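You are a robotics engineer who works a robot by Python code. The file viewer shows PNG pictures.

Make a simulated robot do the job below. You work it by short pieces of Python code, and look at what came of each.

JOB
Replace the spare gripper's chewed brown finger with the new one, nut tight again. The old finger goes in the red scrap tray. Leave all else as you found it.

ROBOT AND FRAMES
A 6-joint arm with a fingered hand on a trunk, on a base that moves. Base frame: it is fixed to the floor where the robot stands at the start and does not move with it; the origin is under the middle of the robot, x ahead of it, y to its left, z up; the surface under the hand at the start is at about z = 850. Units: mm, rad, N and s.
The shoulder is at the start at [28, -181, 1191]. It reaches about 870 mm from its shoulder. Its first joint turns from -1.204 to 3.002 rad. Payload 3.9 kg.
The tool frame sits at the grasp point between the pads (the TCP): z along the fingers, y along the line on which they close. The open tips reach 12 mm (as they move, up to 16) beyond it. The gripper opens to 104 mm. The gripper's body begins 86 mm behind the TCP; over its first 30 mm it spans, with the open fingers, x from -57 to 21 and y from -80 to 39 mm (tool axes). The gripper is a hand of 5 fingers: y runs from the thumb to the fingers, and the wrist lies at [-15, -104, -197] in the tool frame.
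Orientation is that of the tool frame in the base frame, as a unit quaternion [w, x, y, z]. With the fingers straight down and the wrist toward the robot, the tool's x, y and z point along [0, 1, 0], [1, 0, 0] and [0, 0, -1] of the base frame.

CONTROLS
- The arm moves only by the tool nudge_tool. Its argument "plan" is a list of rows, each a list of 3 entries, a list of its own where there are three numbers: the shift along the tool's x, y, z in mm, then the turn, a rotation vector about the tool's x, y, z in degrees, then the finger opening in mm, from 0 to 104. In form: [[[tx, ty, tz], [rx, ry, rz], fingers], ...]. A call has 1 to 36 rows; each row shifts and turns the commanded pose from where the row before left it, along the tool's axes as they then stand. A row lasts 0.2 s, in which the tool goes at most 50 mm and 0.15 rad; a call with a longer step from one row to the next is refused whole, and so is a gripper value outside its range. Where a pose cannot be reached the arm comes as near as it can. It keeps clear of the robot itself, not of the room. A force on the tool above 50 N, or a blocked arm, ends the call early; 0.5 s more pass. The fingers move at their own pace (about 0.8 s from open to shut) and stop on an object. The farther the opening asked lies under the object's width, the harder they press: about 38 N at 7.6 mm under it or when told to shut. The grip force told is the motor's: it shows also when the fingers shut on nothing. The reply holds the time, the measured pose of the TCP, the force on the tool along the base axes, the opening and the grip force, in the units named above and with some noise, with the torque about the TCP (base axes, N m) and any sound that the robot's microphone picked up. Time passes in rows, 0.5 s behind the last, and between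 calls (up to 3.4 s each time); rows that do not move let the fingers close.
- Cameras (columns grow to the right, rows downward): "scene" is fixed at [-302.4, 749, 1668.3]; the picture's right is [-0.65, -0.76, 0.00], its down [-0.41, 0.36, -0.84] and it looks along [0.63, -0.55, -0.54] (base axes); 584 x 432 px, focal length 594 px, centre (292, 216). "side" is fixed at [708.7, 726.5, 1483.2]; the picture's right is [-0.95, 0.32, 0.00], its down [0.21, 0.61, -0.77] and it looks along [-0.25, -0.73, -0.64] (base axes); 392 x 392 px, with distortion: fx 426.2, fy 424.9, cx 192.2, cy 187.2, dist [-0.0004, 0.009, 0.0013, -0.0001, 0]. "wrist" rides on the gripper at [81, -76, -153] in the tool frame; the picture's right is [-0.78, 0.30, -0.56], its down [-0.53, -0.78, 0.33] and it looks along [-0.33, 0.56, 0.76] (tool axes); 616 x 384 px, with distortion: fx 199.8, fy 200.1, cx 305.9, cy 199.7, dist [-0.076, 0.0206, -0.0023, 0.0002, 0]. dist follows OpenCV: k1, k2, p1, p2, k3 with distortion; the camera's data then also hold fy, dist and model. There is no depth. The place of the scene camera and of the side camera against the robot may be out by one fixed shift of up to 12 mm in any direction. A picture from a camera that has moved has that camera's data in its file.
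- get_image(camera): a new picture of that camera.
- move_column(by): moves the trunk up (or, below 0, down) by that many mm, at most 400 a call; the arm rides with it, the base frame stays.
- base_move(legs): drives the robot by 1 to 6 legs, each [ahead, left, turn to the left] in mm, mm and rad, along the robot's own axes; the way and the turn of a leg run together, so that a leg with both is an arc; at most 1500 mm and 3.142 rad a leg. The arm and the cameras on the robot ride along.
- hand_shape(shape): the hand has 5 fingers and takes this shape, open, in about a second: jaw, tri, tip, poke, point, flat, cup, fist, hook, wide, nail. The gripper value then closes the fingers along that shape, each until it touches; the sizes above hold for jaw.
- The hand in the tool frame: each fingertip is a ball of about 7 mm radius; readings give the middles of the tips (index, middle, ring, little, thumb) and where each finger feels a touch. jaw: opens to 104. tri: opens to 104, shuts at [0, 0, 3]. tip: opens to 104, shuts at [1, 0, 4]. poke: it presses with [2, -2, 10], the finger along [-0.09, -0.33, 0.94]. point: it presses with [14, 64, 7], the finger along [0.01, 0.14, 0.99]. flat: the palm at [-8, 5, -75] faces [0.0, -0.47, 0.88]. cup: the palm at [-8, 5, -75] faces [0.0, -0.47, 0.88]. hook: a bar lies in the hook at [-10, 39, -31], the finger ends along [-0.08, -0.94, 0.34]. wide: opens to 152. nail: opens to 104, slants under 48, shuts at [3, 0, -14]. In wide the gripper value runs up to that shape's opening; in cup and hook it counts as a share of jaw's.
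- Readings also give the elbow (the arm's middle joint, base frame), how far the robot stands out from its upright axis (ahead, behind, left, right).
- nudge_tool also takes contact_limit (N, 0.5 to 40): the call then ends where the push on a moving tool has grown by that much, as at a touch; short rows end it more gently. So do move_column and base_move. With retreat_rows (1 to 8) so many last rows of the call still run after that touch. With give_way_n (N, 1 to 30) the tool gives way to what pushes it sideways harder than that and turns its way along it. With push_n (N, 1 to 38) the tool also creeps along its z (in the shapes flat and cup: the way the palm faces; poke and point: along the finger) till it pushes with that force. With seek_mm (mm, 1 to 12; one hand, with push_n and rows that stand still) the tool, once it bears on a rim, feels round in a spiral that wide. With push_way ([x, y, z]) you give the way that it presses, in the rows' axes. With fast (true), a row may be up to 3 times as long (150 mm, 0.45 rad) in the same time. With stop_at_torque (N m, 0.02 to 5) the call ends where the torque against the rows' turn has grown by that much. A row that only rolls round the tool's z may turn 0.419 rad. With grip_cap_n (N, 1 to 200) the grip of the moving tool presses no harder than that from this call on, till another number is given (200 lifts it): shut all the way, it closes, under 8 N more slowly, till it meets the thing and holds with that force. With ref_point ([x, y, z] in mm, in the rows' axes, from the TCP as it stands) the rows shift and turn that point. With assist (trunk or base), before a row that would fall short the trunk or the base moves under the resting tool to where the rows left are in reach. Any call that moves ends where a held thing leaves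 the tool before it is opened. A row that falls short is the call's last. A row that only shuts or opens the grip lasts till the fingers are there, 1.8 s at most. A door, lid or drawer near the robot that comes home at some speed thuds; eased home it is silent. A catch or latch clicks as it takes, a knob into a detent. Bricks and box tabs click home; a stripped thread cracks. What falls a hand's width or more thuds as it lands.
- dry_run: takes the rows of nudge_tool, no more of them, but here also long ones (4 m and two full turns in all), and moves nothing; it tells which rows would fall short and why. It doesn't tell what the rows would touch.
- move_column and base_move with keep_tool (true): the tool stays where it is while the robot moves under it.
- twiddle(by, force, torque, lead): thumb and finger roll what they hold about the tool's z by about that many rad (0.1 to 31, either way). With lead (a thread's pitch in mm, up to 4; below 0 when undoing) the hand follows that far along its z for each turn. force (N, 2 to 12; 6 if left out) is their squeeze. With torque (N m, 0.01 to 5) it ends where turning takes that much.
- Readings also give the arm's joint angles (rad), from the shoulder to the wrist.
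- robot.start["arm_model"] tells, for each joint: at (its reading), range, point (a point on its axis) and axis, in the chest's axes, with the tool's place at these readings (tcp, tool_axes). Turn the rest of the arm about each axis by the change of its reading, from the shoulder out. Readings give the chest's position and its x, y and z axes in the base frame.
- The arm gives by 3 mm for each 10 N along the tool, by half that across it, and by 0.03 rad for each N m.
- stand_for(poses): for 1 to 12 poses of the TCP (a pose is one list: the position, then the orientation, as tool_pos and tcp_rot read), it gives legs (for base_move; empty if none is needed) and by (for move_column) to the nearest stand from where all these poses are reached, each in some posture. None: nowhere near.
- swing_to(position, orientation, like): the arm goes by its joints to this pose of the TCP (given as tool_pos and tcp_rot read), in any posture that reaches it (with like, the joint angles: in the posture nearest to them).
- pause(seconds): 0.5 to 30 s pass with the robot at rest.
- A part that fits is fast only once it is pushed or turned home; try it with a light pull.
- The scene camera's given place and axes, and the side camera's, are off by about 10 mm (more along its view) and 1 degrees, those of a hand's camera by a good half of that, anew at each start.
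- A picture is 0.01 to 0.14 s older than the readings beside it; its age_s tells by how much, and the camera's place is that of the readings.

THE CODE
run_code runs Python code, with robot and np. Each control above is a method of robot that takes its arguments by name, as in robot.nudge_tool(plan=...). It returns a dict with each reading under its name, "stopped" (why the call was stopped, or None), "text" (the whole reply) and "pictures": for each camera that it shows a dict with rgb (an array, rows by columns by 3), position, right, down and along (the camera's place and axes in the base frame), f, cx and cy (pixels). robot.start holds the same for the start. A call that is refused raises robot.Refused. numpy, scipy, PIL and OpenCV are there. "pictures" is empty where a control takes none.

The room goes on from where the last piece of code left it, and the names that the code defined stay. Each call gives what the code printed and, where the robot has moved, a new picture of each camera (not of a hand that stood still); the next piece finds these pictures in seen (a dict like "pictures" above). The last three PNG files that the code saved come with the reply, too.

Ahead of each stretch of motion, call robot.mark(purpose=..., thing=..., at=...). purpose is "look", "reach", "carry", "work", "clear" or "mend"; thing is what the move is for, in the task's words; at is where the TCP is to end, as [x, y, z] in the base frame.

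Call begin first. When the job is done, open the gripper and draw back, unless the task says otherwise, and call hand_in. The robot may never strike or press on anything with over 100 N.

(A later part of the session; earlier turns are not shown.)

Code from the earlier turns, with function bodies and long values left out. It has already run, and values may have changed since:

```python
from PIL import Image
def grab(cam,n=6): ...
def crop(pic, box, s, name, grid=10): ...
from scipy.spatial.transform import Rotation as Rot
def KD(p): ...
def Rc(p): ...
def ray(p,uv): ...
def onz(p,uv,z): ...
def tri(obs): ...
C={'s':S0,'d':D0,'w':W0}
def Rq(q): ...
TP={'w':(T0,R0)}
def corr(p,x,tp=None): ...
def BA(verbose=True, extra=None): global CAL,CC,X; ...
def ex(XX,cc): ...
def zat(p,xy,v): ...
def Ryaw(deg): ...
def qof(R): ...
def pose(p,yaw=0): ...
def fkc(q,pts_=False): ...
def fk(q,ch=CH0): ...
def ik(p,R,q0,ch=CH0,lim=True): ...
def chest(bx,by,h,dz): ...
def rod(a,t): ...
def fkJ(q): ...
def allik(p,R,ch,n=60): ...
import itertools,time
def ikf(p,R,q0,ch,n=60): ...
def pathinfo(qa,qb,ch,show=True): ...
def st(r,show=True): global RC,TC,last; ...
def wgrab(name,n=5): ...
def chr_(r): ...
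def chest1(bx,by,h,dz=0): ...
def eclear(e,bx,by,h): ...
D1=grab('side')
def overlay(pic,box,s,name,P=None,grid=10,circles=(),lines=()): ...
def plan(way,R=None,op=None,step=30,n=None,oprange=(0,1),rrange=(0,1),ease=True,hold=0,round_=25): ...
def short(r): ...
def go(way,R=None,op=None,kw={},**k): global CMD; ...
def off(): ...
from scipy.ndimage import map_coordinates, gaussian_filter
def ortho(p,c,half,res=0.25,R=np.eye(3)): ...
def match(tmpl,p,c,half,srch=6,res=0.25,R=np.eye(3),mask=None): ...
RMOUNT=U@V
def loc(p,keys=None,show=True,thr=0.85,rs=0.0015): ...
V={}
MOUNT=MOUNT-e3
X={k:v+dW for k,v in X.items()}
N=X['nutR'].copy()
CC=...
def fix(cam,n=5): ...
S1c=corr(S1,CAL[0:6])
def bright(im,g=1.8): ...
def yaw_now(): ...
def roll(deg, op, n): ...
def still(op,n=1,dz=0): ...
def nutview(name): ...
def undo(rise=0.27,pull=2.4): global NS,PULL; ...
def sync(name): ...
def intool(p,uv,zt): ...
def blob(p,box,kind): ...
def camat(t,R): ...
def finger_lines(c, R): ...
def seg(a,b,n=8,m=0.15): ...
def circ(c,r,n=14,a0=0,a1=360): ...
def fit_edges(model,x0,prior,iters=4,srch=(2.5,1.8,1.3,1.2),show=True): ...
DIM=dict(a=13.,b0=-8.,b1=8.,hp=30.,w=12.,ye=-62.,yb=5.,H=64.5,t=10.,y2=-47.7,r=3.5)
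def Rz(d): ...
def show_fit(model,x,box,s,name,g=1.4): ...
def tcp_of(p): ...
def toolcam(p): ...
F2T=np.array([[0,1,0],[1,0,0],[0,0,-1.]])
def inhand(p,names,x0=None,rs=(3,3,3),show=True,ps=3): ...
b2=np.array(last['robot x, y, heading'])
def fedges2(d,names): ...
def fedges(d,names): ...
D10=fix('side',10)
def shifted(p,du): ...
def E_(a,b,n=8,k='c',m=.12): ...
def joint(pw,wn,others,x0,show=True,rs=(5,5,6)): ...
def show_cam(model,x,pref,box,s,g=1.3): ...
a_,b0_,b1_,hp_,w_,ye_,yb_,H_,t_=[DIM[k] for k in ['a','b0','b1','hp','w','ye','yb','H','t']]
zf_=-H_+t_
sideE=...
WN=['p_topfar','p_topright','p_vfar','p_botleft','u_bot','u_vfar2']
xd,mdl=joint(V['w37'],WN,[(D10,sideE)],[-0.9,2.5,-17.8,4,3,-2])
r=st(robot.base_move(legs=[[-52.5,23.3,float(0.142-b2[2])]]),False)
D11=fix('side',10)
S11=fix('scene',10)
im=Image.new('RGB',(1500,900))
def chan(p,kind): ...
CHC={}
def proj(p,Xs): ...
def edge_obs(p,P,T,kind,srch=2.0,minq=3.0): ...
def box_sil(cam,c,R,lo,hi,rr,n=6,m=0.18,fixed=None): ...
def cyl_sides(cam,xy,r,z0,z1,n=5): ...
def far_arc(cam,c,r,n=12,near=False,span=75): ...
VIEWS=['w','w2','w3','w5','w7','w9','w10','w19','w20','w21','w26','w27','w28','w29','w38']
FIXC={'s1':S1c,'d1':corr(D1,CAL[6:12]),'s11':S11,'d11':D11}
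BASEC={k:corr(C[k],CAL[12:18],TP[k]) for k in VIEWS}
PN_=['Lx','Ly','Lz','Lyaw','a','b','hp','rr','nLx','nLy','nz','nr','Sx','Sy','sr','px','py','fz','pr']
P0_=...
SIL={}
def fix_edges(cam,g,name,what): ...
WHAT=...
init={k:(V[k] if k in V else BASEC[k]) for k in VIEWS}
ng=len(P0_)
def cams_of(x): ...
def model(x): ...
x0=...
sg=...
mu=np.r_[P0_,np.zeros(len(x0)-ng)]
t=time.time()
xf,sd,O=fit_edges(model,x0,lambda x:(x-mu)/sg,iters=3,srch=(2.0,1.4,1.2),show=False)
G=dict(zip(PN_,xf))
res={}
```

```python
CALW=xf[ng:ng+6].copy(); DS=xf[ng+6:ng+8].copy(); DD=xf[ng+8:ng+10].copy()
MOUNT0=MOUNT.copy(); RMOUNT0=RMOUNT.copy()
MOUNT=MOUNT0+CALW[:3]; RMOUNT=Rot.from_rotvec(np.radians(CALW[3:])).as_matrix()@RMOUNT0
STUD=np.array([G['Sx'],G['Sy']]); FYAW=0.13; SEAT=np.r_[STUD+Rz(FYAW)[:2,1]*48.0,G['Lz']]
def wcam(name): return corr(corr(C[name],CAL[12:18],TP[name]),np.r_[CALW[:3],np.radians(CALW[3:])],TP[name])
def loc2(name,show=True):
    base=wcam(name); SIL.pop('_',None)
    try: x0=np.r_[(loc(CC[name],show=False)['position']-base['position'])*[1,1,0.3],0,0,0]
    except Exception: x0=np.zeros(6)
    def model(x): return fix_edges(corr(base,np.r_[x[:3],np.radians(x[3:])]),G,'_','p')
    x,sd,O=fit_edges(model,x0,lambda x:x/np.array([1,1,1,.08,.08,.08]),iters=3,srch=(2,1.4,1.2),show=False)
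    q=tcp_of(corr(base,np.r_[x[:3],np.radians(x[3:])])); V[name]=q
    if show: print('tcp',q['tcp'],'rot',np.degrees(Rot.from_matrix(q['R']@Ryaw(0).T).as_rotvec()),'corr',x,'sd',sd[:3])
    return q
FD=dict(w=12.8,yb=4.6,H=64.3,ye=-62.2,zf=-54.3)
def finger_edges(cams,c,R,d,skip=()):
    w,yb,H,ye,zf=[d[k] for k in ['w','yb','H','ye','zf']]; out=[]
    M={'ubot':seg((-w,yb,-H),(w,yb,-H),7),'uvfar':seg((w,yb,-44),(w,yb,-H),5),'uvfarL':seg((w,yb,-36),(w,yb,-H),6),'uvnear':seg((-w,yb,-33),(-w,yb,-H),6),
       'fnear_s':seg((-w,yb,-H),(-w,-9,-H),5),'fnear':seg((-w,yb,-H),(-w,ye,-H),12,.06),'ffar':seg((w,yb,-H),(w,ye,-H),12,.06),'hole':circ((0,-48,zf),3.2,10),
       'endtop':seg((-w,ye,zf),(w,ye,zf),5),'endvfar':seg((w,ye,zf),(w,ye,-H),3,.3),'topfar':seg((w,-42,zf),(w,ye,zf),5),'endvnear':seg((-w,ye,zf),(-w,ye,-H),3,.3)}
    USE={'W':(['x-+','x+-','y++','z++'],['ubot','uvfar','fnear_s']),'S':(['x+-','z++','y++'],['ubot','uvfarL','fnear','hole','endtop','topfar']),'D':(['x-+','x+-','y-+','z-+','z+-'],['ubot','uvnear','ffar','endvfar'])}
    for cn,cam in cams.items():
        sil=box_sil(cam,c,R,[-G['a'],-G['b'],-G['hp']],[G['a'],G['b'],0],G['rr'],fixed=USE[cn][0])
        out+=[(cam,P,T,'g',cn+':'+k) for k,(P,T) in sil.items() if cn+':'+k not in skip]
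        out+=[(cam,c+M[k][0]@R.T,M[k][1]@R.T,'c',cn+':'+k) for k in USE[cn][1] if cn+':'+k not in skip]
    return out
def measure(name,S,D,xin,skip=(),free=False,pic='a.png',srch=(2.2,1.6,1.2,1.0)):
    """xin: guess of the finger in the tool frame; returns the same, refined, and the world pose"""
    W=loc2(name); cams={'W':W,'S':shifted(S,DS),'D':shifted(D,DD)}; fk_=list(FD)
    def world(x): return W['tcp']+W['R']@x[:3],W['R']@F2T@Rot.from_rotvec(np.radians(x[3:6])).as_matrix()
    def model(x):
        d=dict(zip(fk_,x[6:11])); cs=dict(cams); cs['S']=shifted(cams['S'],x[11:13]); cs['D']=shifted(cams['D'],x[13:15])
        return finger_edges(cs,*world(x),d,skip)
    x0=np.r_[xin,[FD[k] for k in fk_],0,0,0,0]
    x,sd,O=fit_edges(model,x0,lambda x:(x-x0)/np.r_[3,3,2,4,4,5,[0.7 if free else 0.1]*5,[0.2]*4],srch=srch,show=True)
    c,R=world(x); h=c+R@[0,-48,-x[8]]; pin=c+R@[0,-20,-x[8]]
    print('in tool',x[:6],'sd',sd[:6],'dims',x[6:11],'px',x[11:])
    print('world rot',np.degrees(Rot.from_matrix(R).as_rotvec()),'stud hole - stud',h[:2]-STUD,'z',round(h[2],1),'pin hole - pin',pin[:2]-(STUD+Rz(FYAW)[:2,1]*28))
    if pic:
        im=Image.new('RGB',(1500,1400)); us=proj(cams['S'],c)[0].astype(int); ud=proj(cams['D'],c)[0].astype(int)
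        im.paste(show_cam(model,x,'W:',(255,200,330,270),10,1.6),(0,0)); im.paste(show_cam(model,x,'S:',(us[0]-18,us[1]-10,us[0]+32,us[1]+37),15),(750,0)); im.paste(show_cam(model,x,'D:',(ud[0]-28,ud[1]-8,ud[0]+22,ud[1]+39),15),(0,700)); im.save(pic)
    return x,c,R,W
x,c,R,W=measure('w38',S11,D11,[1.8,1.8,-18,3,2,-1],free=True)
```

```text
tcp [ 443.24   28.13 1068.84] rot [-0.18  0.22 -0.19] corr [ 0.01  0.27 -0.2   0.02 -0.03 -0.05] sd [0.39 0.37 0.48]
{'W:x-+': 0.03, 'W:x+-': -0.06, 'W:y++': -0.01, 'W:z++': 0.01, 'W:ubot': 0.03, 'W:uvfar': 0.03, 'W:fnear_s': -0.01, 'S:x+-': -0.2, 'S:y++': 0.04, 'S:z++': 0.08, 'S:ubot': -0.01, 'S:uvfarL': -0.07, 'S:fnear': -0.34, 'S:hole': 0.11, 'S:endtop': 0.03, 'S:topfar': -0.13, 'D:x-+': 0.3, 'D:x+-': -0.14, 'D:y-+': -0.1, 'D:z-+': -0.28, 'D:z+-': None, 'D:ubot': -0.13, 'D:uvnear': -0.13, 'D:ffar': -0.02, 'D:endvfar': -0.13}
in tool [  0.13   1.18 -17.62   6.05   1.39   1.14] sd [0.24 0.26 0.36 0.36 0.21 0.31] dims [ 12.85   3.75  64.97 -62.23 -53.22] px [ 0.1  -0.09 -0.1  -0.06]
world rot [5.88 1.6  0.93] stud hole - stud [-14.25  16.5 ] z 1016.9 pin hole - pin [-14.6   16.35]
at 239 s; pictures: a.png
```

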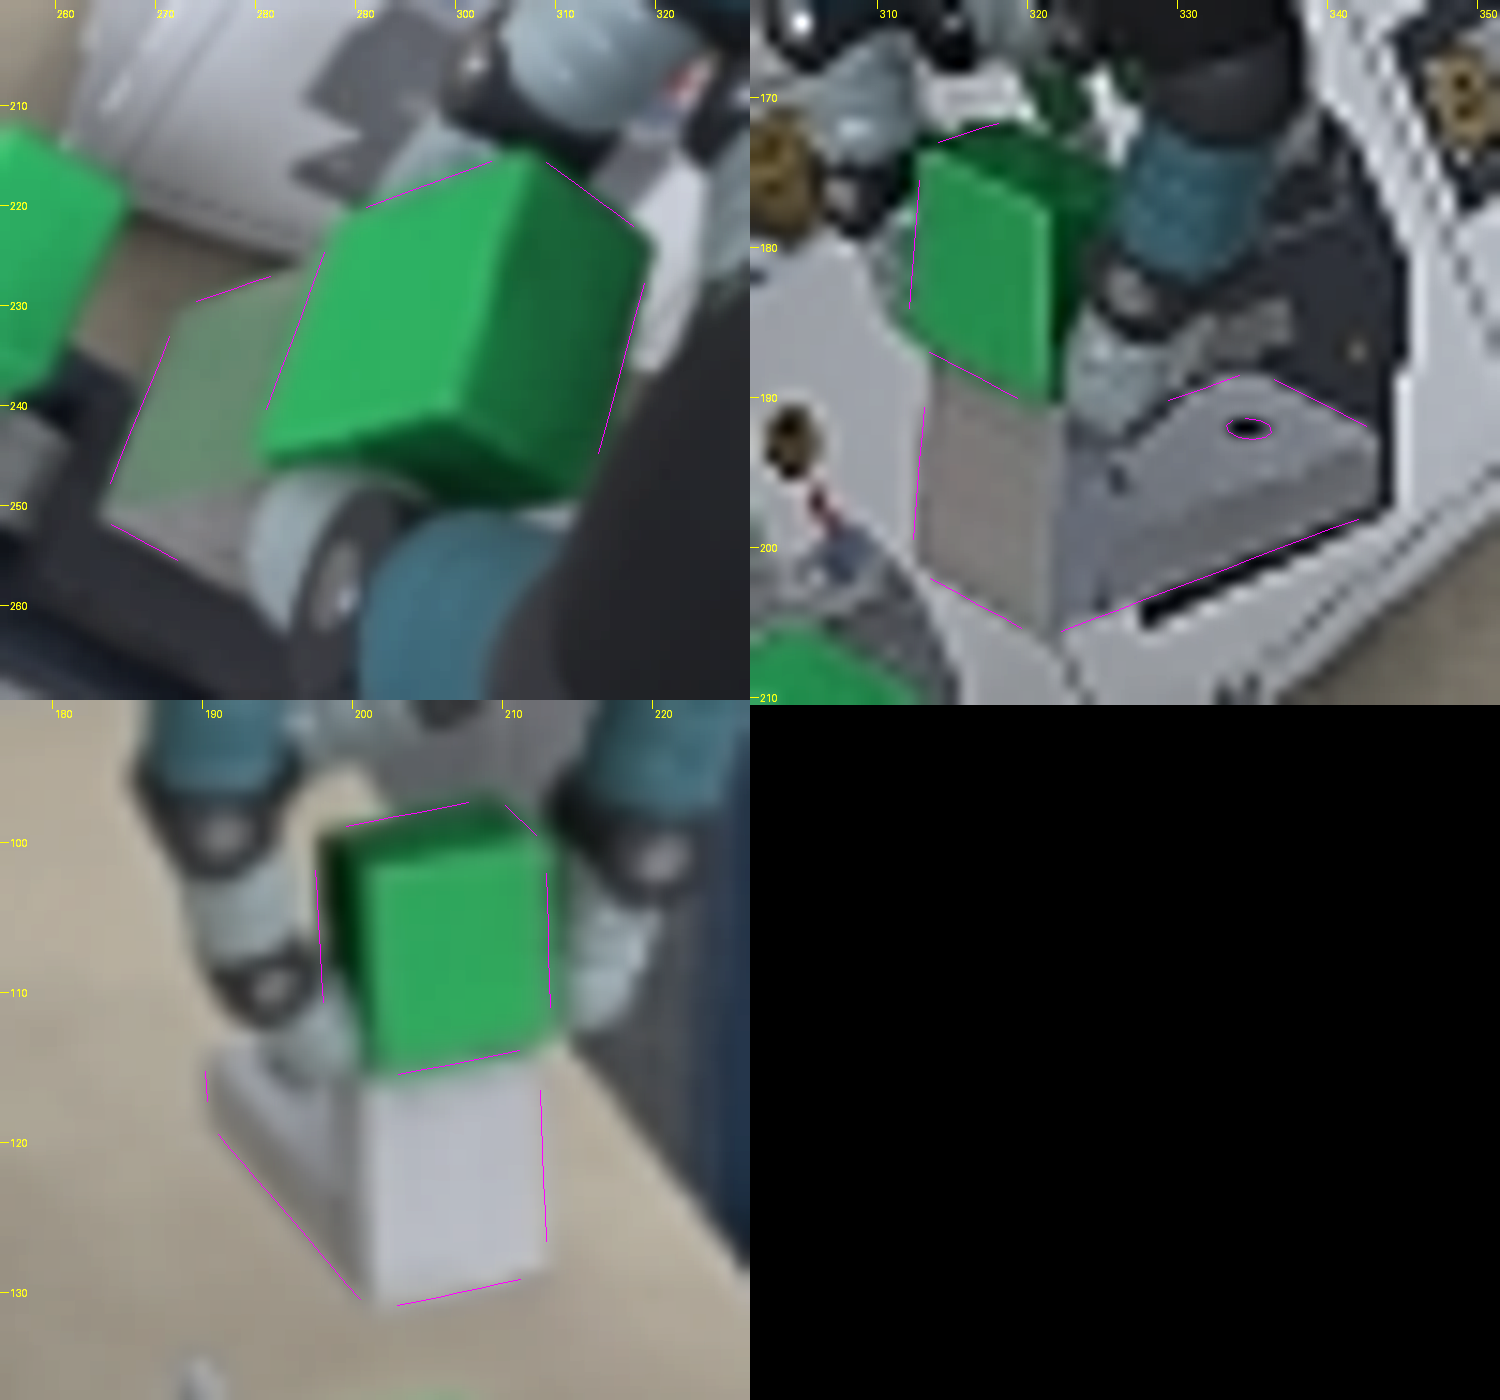

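```python
FD.update(w=12.9,yb=4.0,H=64.6,ye=-62.2,zf=-54.0)
x,c,R,W=measure('w38',S11,D11,x[:6],pic=None)
def target_tool(x,zbot,dxy=(0,0)):
    """tool pose that puts the finger square over the seat with its underside at zbot"""
    Rf=Rz(FYAW); Rin=F2T@Rot.from_rotvec(np.radians(x[3:6])).as_matrix(); Rt=Rf@Rin.T
    c=np.r_[SEAT[:2]+dxy,zbot+FD['H']]; return c-Rt@x[:3],Rt
tp,Rt=target_tool(x,979.0); print(tp,np.degrees(Rot.from_matrix(Rt@Ryaw(0).T).as_rotvec()))
CMD=[W['tcp'].copy(),W['R'].copy(),0.]
r=go([tp+[0,0,25],tp],R=Rt,step=12,rrange=(0,0.6),round_=15)
wgrab('w39',6); D12=fix('side',6); S12=fix('scene',6)
x,c,R,W=measure('w39',S12,D12,x[:6],skip=('D:ubot','D:uvnear'))
```

```text
tcp [ 443.24   28.13 1068.84] rot [-0.18  0.22 -0.19] corr [ 0.01  0.27 -0.2   0.02 -0.03 -0.05] sd [0.39 0.37 0.48]
{'W:x-+': -0.02, 'W:x+-': -0.04, 'W:y++': -0.05, 'W:z++': -0.0, 'W:ubot': 0.1, 'W:uvfar': 0.09, 'W:fnear_s': -0.0, 'S:x+-': -0.17, 'S:y++': 0.06, 'S:z++': 0.08, 'S:ubot': 0.06, 'S:uvfarL': -0.04, 'S:fnear': -0.24, 'S:hole': 0.12, 'S:endtop': 0.01, 'S:topfar': -0.09, 'D:x-+': 0.26, 'D:x+-': -0.17, 'D:y-+': -0.08, 'D:z-+': -0.24, 'D:z+-': None, 'D:ubot': -0.08, 'D:uvnear': -0.17, 'D:ffar': 0.01, 'D:endvfar': 0.0}
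in tool [  0.32   1.04 -17.79   5.66   1.33   1.34] sd [0.19 0.24 0.33 0.16 0.18 0.27] dims [ 12.87   4.04  64.83 -62.2  -53.93] px [ 0.1  -0.09 -0.15  0.02]
world rot [5.48 1.55 1.14] stud hole - stud [-14.15  16.21] z 1017.5 pin hole - pin [-14.61  16.07]
[ 456.82   16.65 1025.91] [-5.66 -1.34 -1.21]
t 240.8 stop: None | pos [ 457.3   16.9 1025.6] rot [-5.51 -1.13 -1.05] F [0.2, 0.6, -0.4] T [0.02, 0.01, -0.02] w 21.4 g 20.2 tips [4.2, 17.5, 5.0] [5.7, -17.5, 3.0]
   > touch: [[4.2, 13.1, 3.8], -, -, -, [5.2, -14.0, 3.2]]
   > joints allow a turn about the tool's z of: [1.571, -1.571]
tcp [ 456.73   17.09 1025.75] rot [-5.52 -1.19 -1.16] corr [ 1.04  0.16  0.43  0.01 -0.02 -0.01] sd [0.32 0.29 0.33]
{'W:x-+': -0.08, 'W:x+-': -0.0, 'W:y++': 0.19, 'W:z++': 0.03, 'W:ubot': 0.05, 'W:uvfar': 0.0, 'W:fnear_s': 0.03, 'S:x+-': -0.15, 'S:y++': 0.13, 'S:z++': 0.05, 'S:ubot': 0.05, 'S:uvfarL': 0.19, 'S:fnear': -0.07, 'S:hole': 0.02, 'S:endtop': -0.04, 'S:topfar': 0.3, 'D:x-+': 0.31, 'D:x+-': -0.42, 'D:y-+': -0.31, 'D:z-+': -0.09, 'D:z+-': None, 'D:ffar': -0.21, 'D:endvfar': -0.23}
in tool [  0.72   0.93 -18.04   7.11   1.43  -2.62] sd [0.21 0.27 0.38 0.18 0.21 0.32] dims [ 12.89   4.05  64.64 -62.2  -53.92] px [ 0.16 -0.14 -0.02 -0.01]
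world rot [ 1.64  0.05 -3.77] stud hole - stud [-3.4   2.79] z 977.7 pin hole - pin [-1.5   2.72]
at 241 s; pictures: scene, wrist, side, a.png
```

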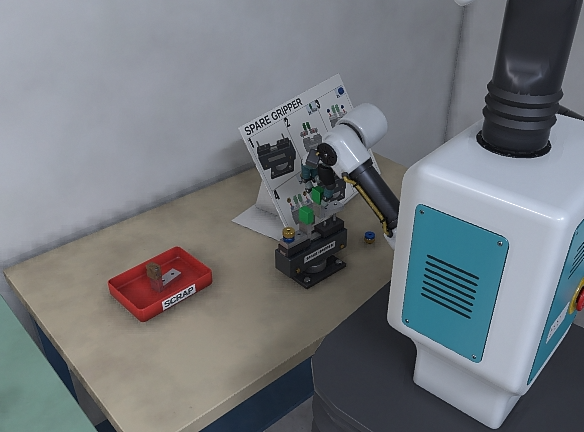

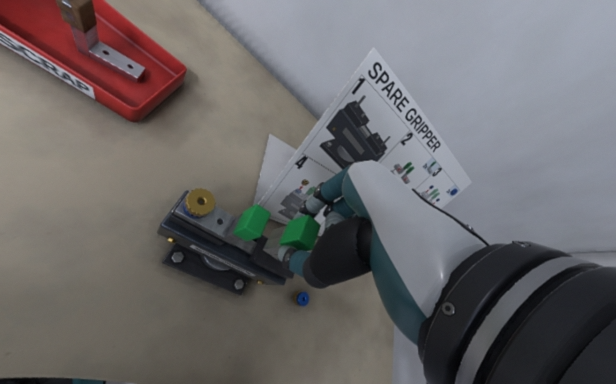

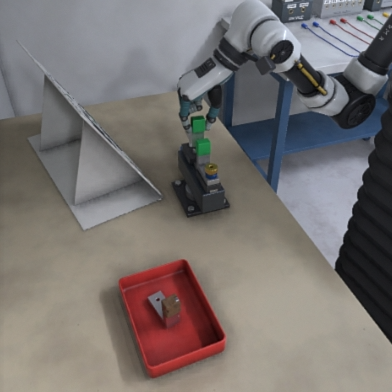

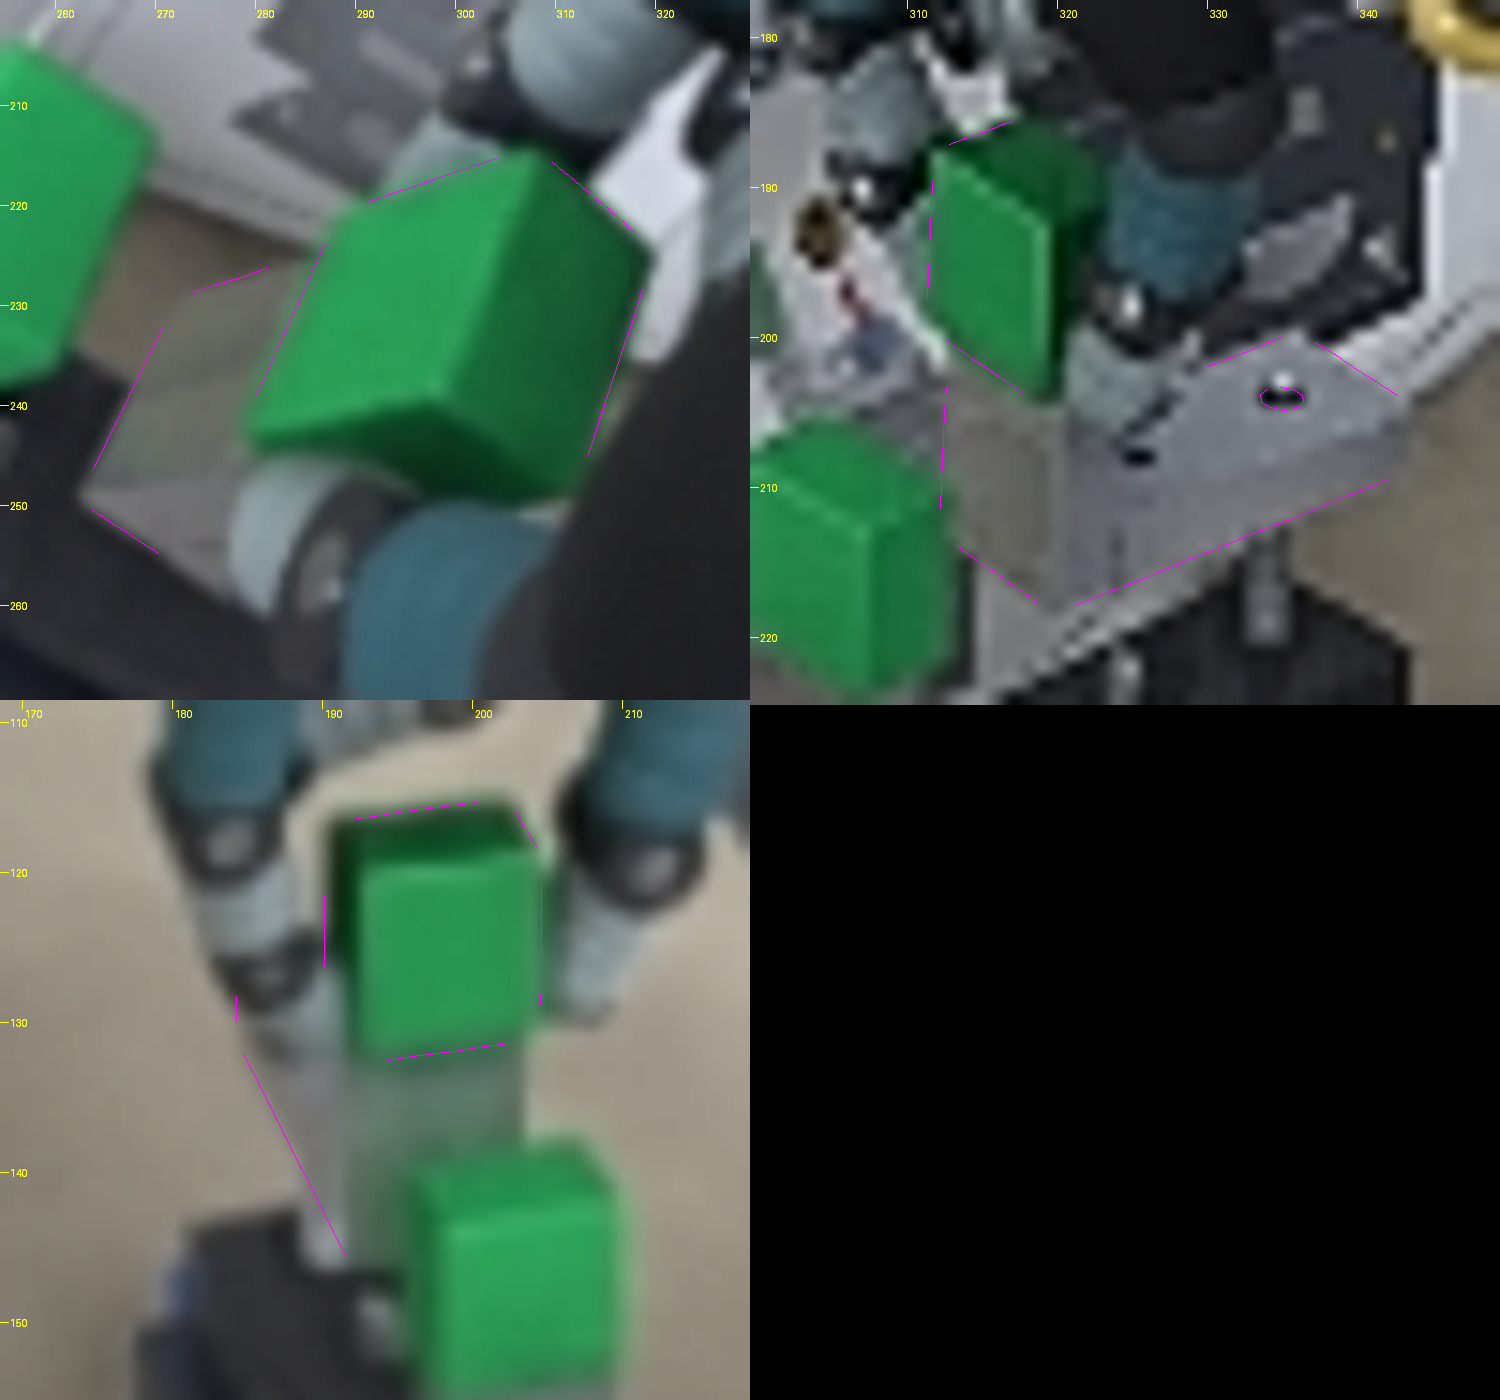

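```python
r=go([CMD[0]],op=0,n=1,hold=4,kw=dict(grip_cap_n=12))
wgrab('w40',6); D12=fix('side',6); S12=fix('scene',6)
x,c,R,W=measure('w40',S12,D12,x[:6],skip=('D:ubot','D:uvnear'),srch=(3,2.2,1.6,1.2,1.0))
```

```text
t 242.0 stop: None | pos [ 457.3   16.8 1025.8] rot [-5.51 -1.13 -1.05] F [0.5, 0.3, -1.7] T [0.01, 0.01, 0.0] w 20.1 g 12.5 tips [-0.5, 16.8, 4.6] [3.1, -18.1, 3.0]
   > mean force: [-0.08, -0.02, -1.05]
   > touch: [[0.2, 13.1, 3.7], -, -, -, [2.4, -14.4, 4.0]]
   > joints allow a turn about the tool's z of: [1.571, -1.571]
tcp [ 456.76   16.95 1025.91] rot [-5.52 -1.18 -1.13] corr [ 1.06  0.1   0.39  0.   -0.    0.02] sd [0.31 0.29 0.32]
{'W:x-+': -0.04, 'W:x+-': -0.07, 'W:y++': 0.04, 'W:z++': 0.05, 'W:ubot': 0.16, 'W:uvfar': 0.14, 'W:fnear_s': 0.06, 'S:x+-': -0.14, 'S:y++': -0.03, 'S:z++': 0.02, 'S:ubot': 0.07, 'S:uvfarL': -0.26, 'S:fnear': -0.23, 'S:hole': 0.0, 'S:endtop': -0.23, 'S:topfar': 0.19, 'D:x-+': 0.5, 'D:x+-': -0.38, 'D:y-+': -0.22, 'D:z-+': -0.21, 'D:z+-': None, 'D:ffar': -0.06, 'D:endvfar': -0.93}
in tool [ -0.74   0.37 -17.72   6.23   0.43  -7.18] sd [0.23 0.28 0.39 0.2  0.22 0.34] dims [ 12.9    4.13  64.82 -62.22 -53.94] px [ 0.08 -0.19 -0.07 -0.  ]
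world rot [ 0.79 -1.16 -8.26] stud hole - stud [-6.32  0.51] z 978.1 pin hole - pin [-2.24  0.22]
at 242 s; pictures: scene, wrist, side, a.png
```

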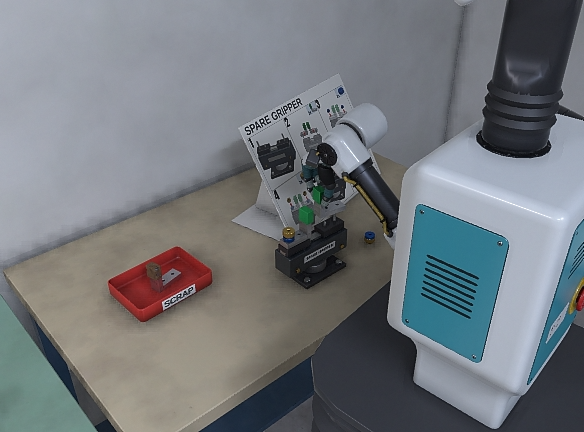

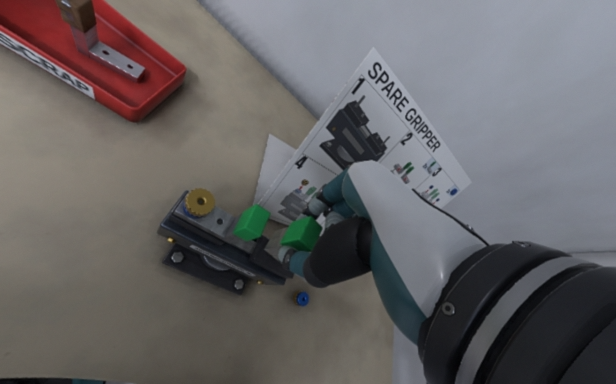

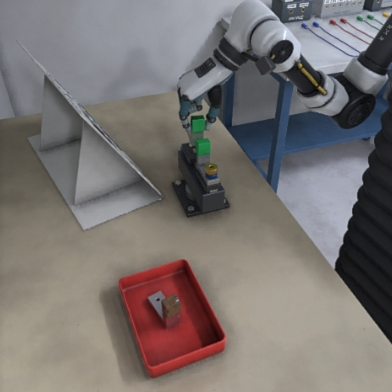

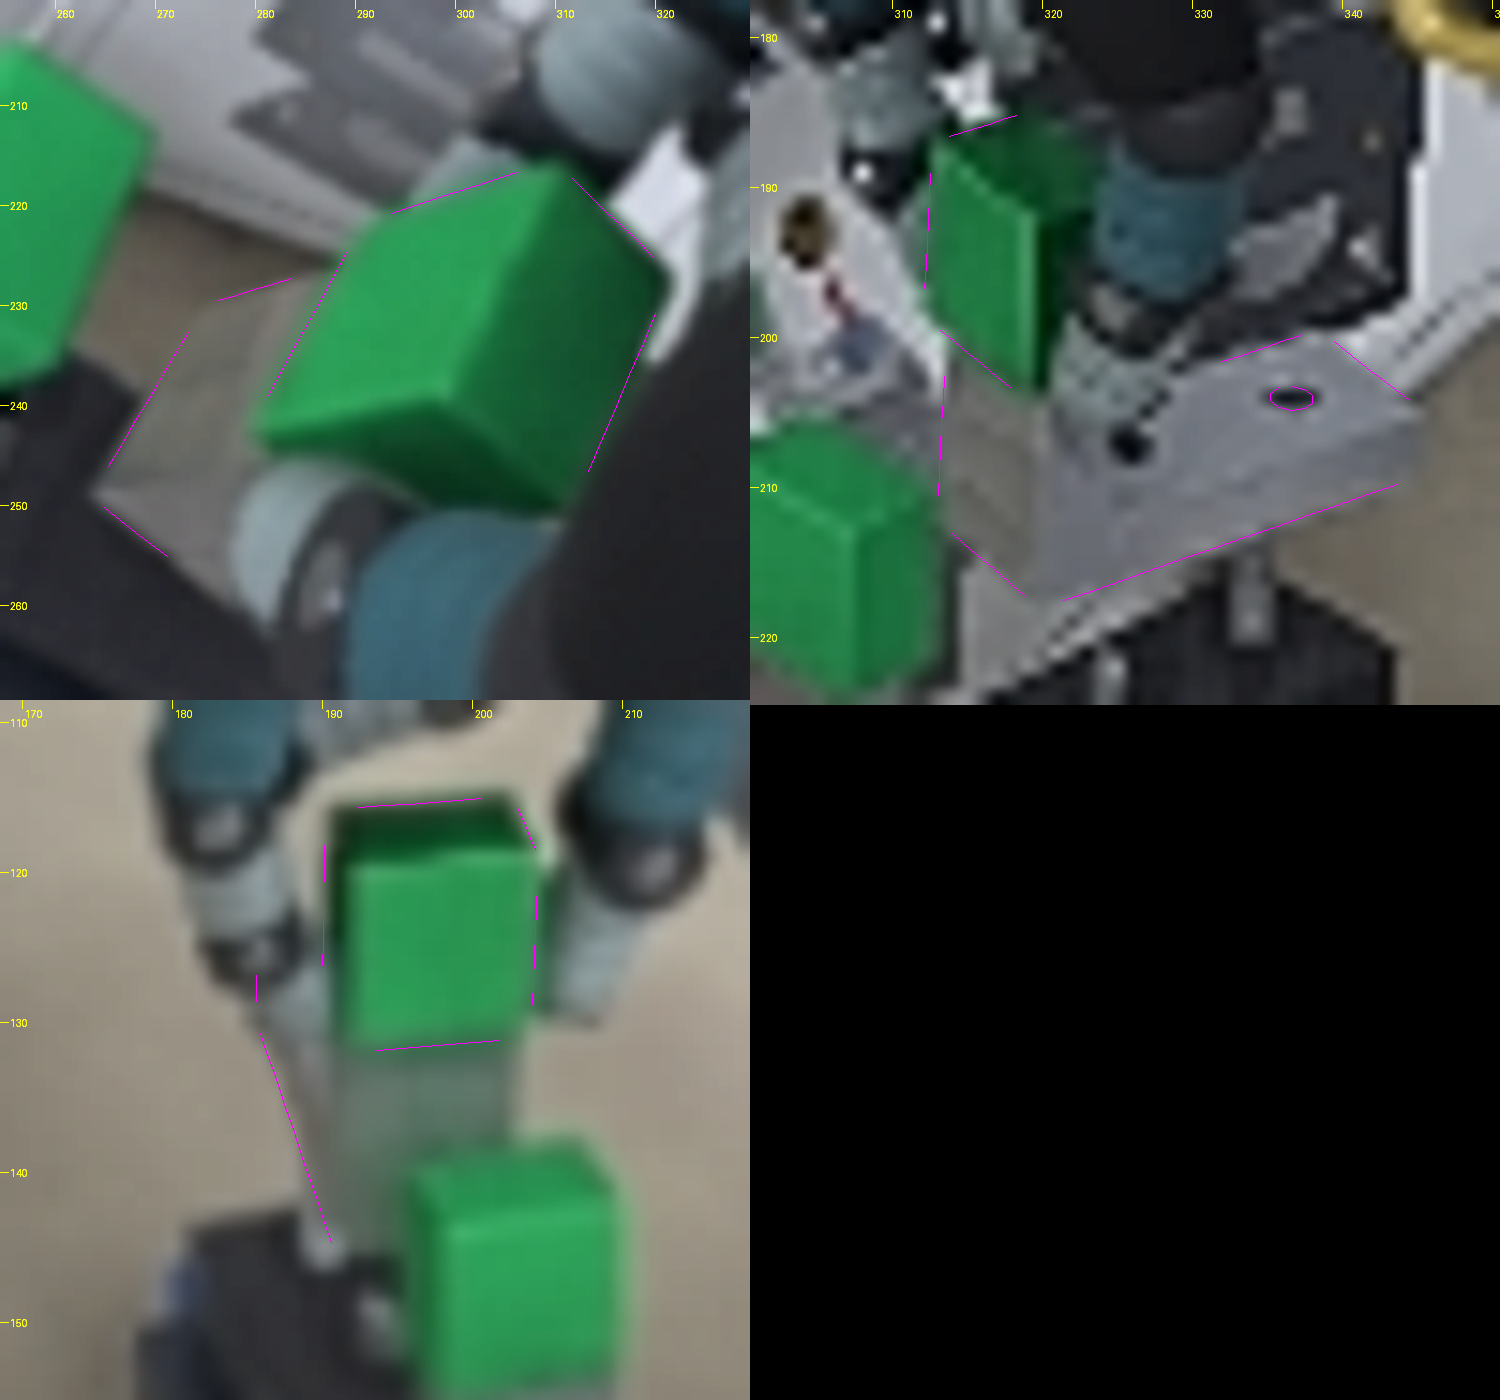

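```python
_fe=finger_edges if '_fe' not in globals() else _fe
def finger_edges(cams,c,R,d,skip=()):
    return [(a,P,T,('c' if n in('D:x-+','D:y-+','D:z-+') else k),n) for a,P,T,k,n in _fe(cams,c,R,d,skip)]
SK=('D:ubot','D:uvnear','D:endvfar','D:z+-','D:z-+')
x,c,R,W=measure('w40',S12,D12,x[:6],skip=SK,pic=None)
def correct(x,W,zbot,**k):
    global CMD
    tp,Rt=target_tool(x,zbot); CMD=[W['tcp'].copy(),W['R'].copy(),CMD[2]]
    return go([tp],R=Rt,**k)
r=correct(x,W,977.5,n=4,hold=1)
wgrab('w41',6); D12=fix('side',6); S12=fix('scene',6)
x,c,R,W=measure('w41',S12,D12,x[:6],skip=SK,srch=(3,2.2,1.6,1.2,1.0))
```

```text
tcp [ 456.76   16.95 1025.91] rot [-5.52 -1.18 -1.13] corr [ 1.06  0.1   0.39  0.   -0.    0.02] sd [0.31 0.29 0.32]
{'W:x-+': 0.0, 'W:x+-': -0.1, 'W:y++': 0.07, 'W:z++': 0.07, 'W:ubot': 0.13, 'W:uvfar': 0.13, 'W:fnear_s': 0.04, 'S:x+-': -0.12, 'S:y++': 0.04, 'S:z++': 0.01, 'S:ubot': 0.1, 'S:uvfarL': -0.1, 'S:fnear': -0.05, 'S:hole': 0.0, 'S:endtop': -0.04, 'S:topfar': 0.23, 'D:x-+': 0.04, 'D:x+-': -0.1, 'D:y-+': -0.04, 'D:ffar': 0.04}
in tool [ -0.66   0.26 -17.93   6.33   0.4   -7.48] sd [0.28 0.33 0.48 0.19 0.22 0.35] dims [ 12.88   4.08  64.75 -62.21 -53.93] px [ 0.07 -0.21 -0.21 -0.21]
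world rot [ 0.89 -1.19 -8.55] stud hole - stud [-6.62  0.75] z 978.3 pin hole - pin [-2.4   0.44]
t 243.3 stop: None | pos [ 457.4   18.7 1023.3] rot [-6.17 -0.49  7.55] F [0.7, 0.0, -1.2] T [0.01, 0.02, -0.03] w 20.1 g 12.3 tips [-0.1, 18.3, 4.2] [1.1, -19.4, 2.7]
   > touch: [[0.9, 13.1, 4.6], -, -, -, [1.0, -12.4, 3.1]]
   > joints allow a turn about the tool's z of: [1.745, -1.396]
tcp [ 456.42   17.93 1023.89] rot [-6.31 -0.51  7.66] corr [ 0.36  0.36  0.19 -0.01  0.01 -0.  ] sd [0.31 0.29 0.33]
{'W:x-+': 0.25, 'W:x+-': -0.08, 'W:y++': -0.11, 'W:z++': -0.1, 'W:ubot': 0.11, 'W:uvfar': 0.09, 'W:fnear_s': -0.01, 'S:x+-': -0.12, 'S:y++': 0.09, 'S:z++': 0.04, 'S:ubot': 0.15, 'S:uvfarL': -0.03, 'S:fnear': -0.09, 'S:hole': 0.05, 'S:endtop': 0.01, 'S:topfar': -0.3, 'D:x-+': 0.02, 'D:x+-': -0.09, 'D:y-+': -0.01, 'D:ffar': 0.12}
in tool [ -1.79   1.57 -17.61   5.52   1.91  -2.77] sd [0.27 0.33 0.47 0.21 0.23 0.32] dims [ 12.86   4.24  64.95 -62.2  -53.94] px [ 0.06 -0.1  -0.27 -0.21]
world rot [-0.91  1.62  4.8 ] stud hole - stud [ 2.59 -1.35] z 977.4 pin hole - pin [ 0.31 -1.45]
at 243 s; pictures: scene, wrist, side, a.png
```

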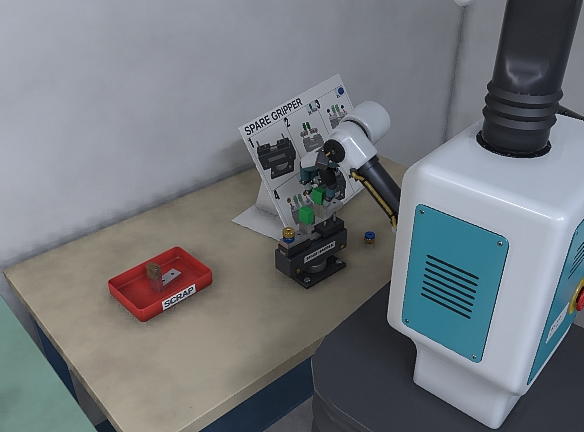

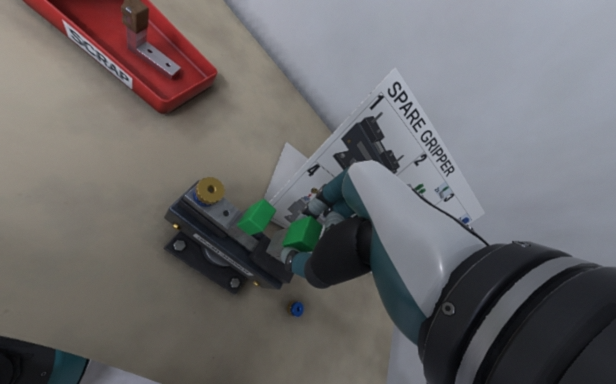

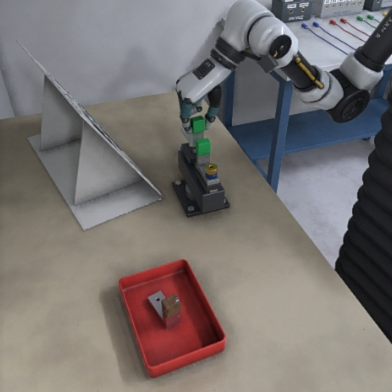

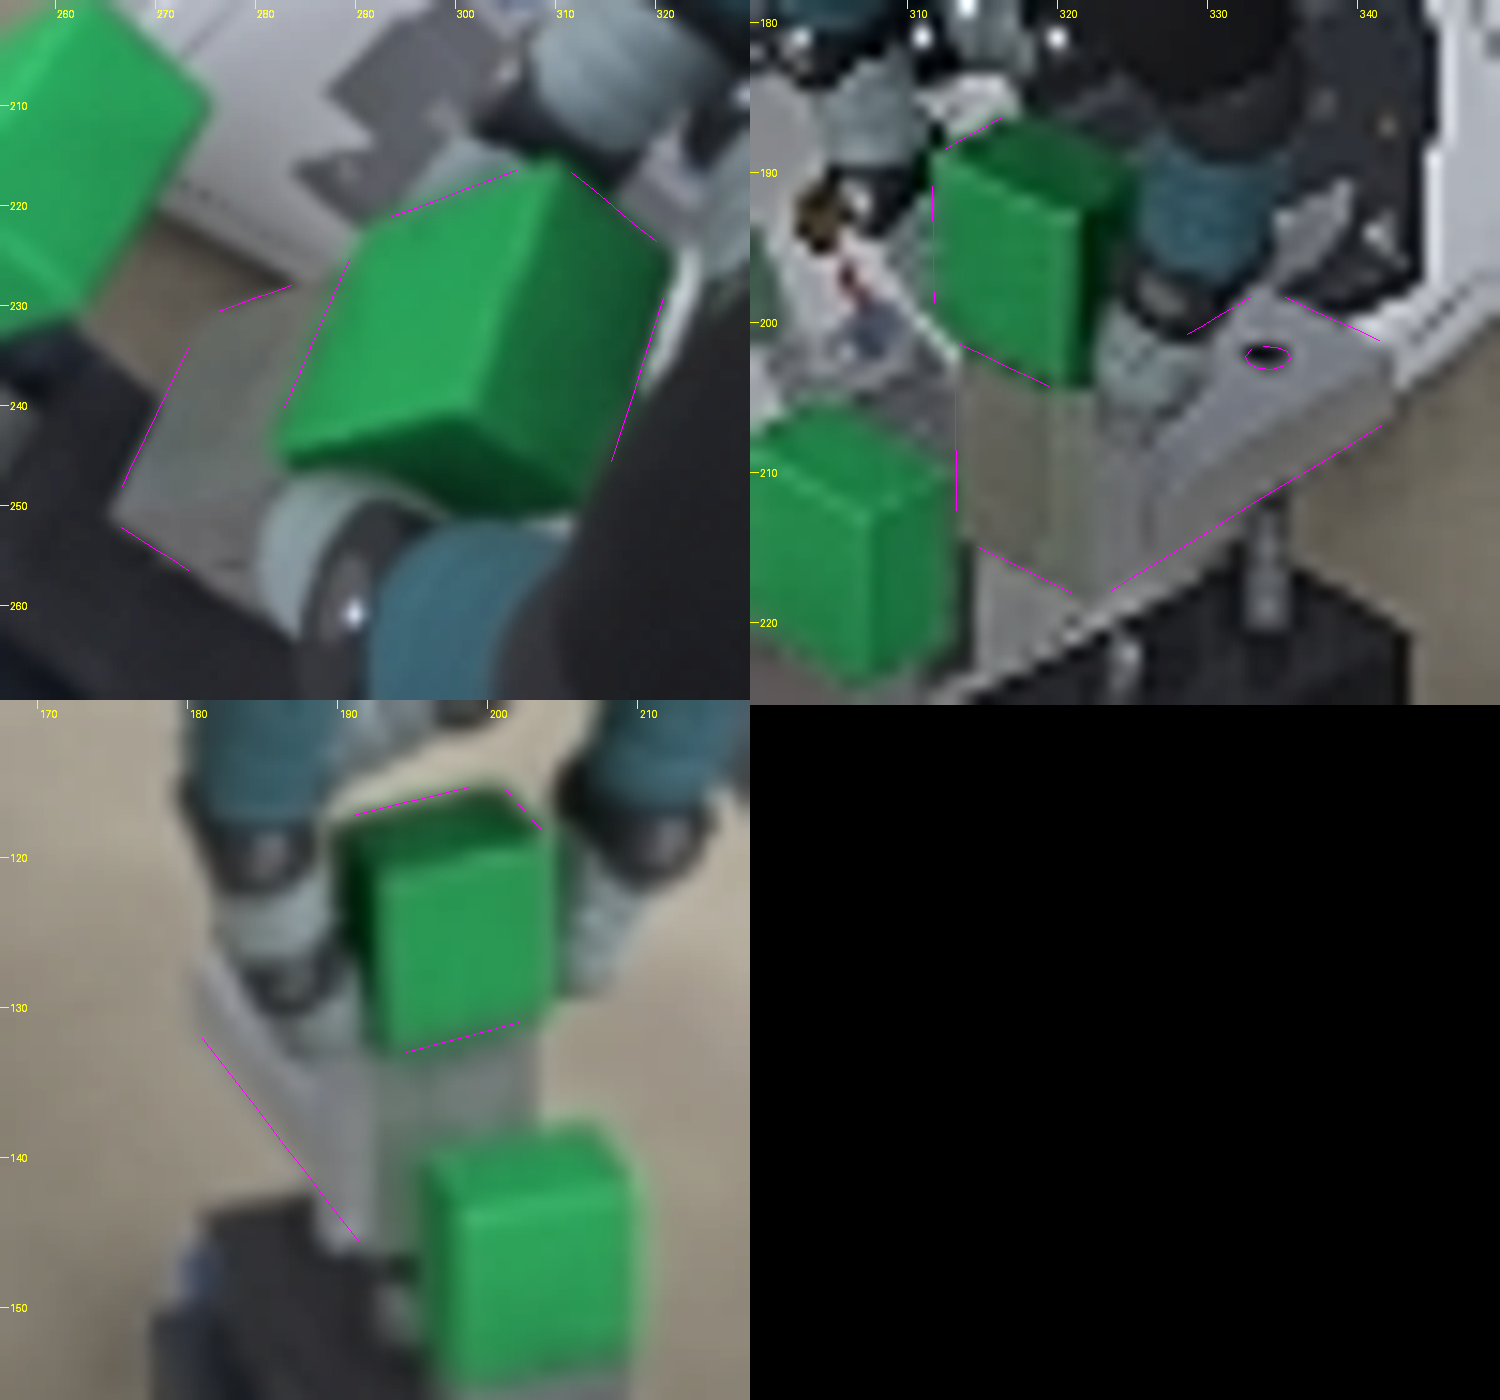

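```python
r=correct(x,W,977.0,n=3,hold=2)
wgrab('w42',6); D12=fix('side',6); S12=fix('scene',6)
x,c,R,W=measure('w42',S12,D12,x[:6],skip=SK,srch=(2.5,1.8,1.2,1.0))
```

```text
t 244.4 stop: None | pos [ 456.9   17.5 1022. ] rot [-5.51 -2.11  2.76] F [0.0, 0.1, -1.0] T [-0.01, -0.01, -0.01] w 20.1 g 12.2 tips [0.8, 18.6, 3.3] [1.1, -19.4, 2.7]
   > mean force: [0.21, 0.26, -0.68]
   > touch: [[1.7, 14.4, 4.9], -, -, -, [0.7, -13.1, 3.6]]
   > joints allow a turn about the tool's z of: [1.571, -1.571]
tcp [ 456.49   18.06 1022.81] rot [-5.69 -2.09  2.72] corr [ 0.14 -0.49  0.22 -0.01  0.02 -0.  ] sd [0.31 0.29 0.33]
{'W:x-+': 0.13, 'W:x+-': -0.04, 'W:y++': -0.1, 'W:z++': -0.01, 'W:ubot': 0.14, 'W:uvfar': 0.2, 'W:fnear_s': 0.01, 'S:x+-': -0.19, 'S:y++': 0.15, 'S:z++': -0.0, 'S:ubot': 0.02, 'S:uvfarL': -0.26, 'S:fnear': -0.18, 'S:hole': 0.09, 'S:endtop': 0.24, 'S:topfar': 0.08, 'D:x-+': 0.02, 'D:x+-': -0.1, 'D:y-+': -0.02, 'D:ffar': 0.13}
in tool [ -1.64   1.14 -18.08   5.49   1.67  -2.43] sd [0.28 0.34 0.48 0.2  0.22 0.34] dims [ 12.94   4.07  64.86 -62.18 -53.94] px [-0.05 -0.1  -0.37 -0.21]
world rot [-0.2  -0.41  0.31] stud hole - stud [ 0.15 -0.66] z 976.3 pin hole - pin [ 0.06 -0.67]
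at 244 s; pictures: scene, wrist, side, a.png
```

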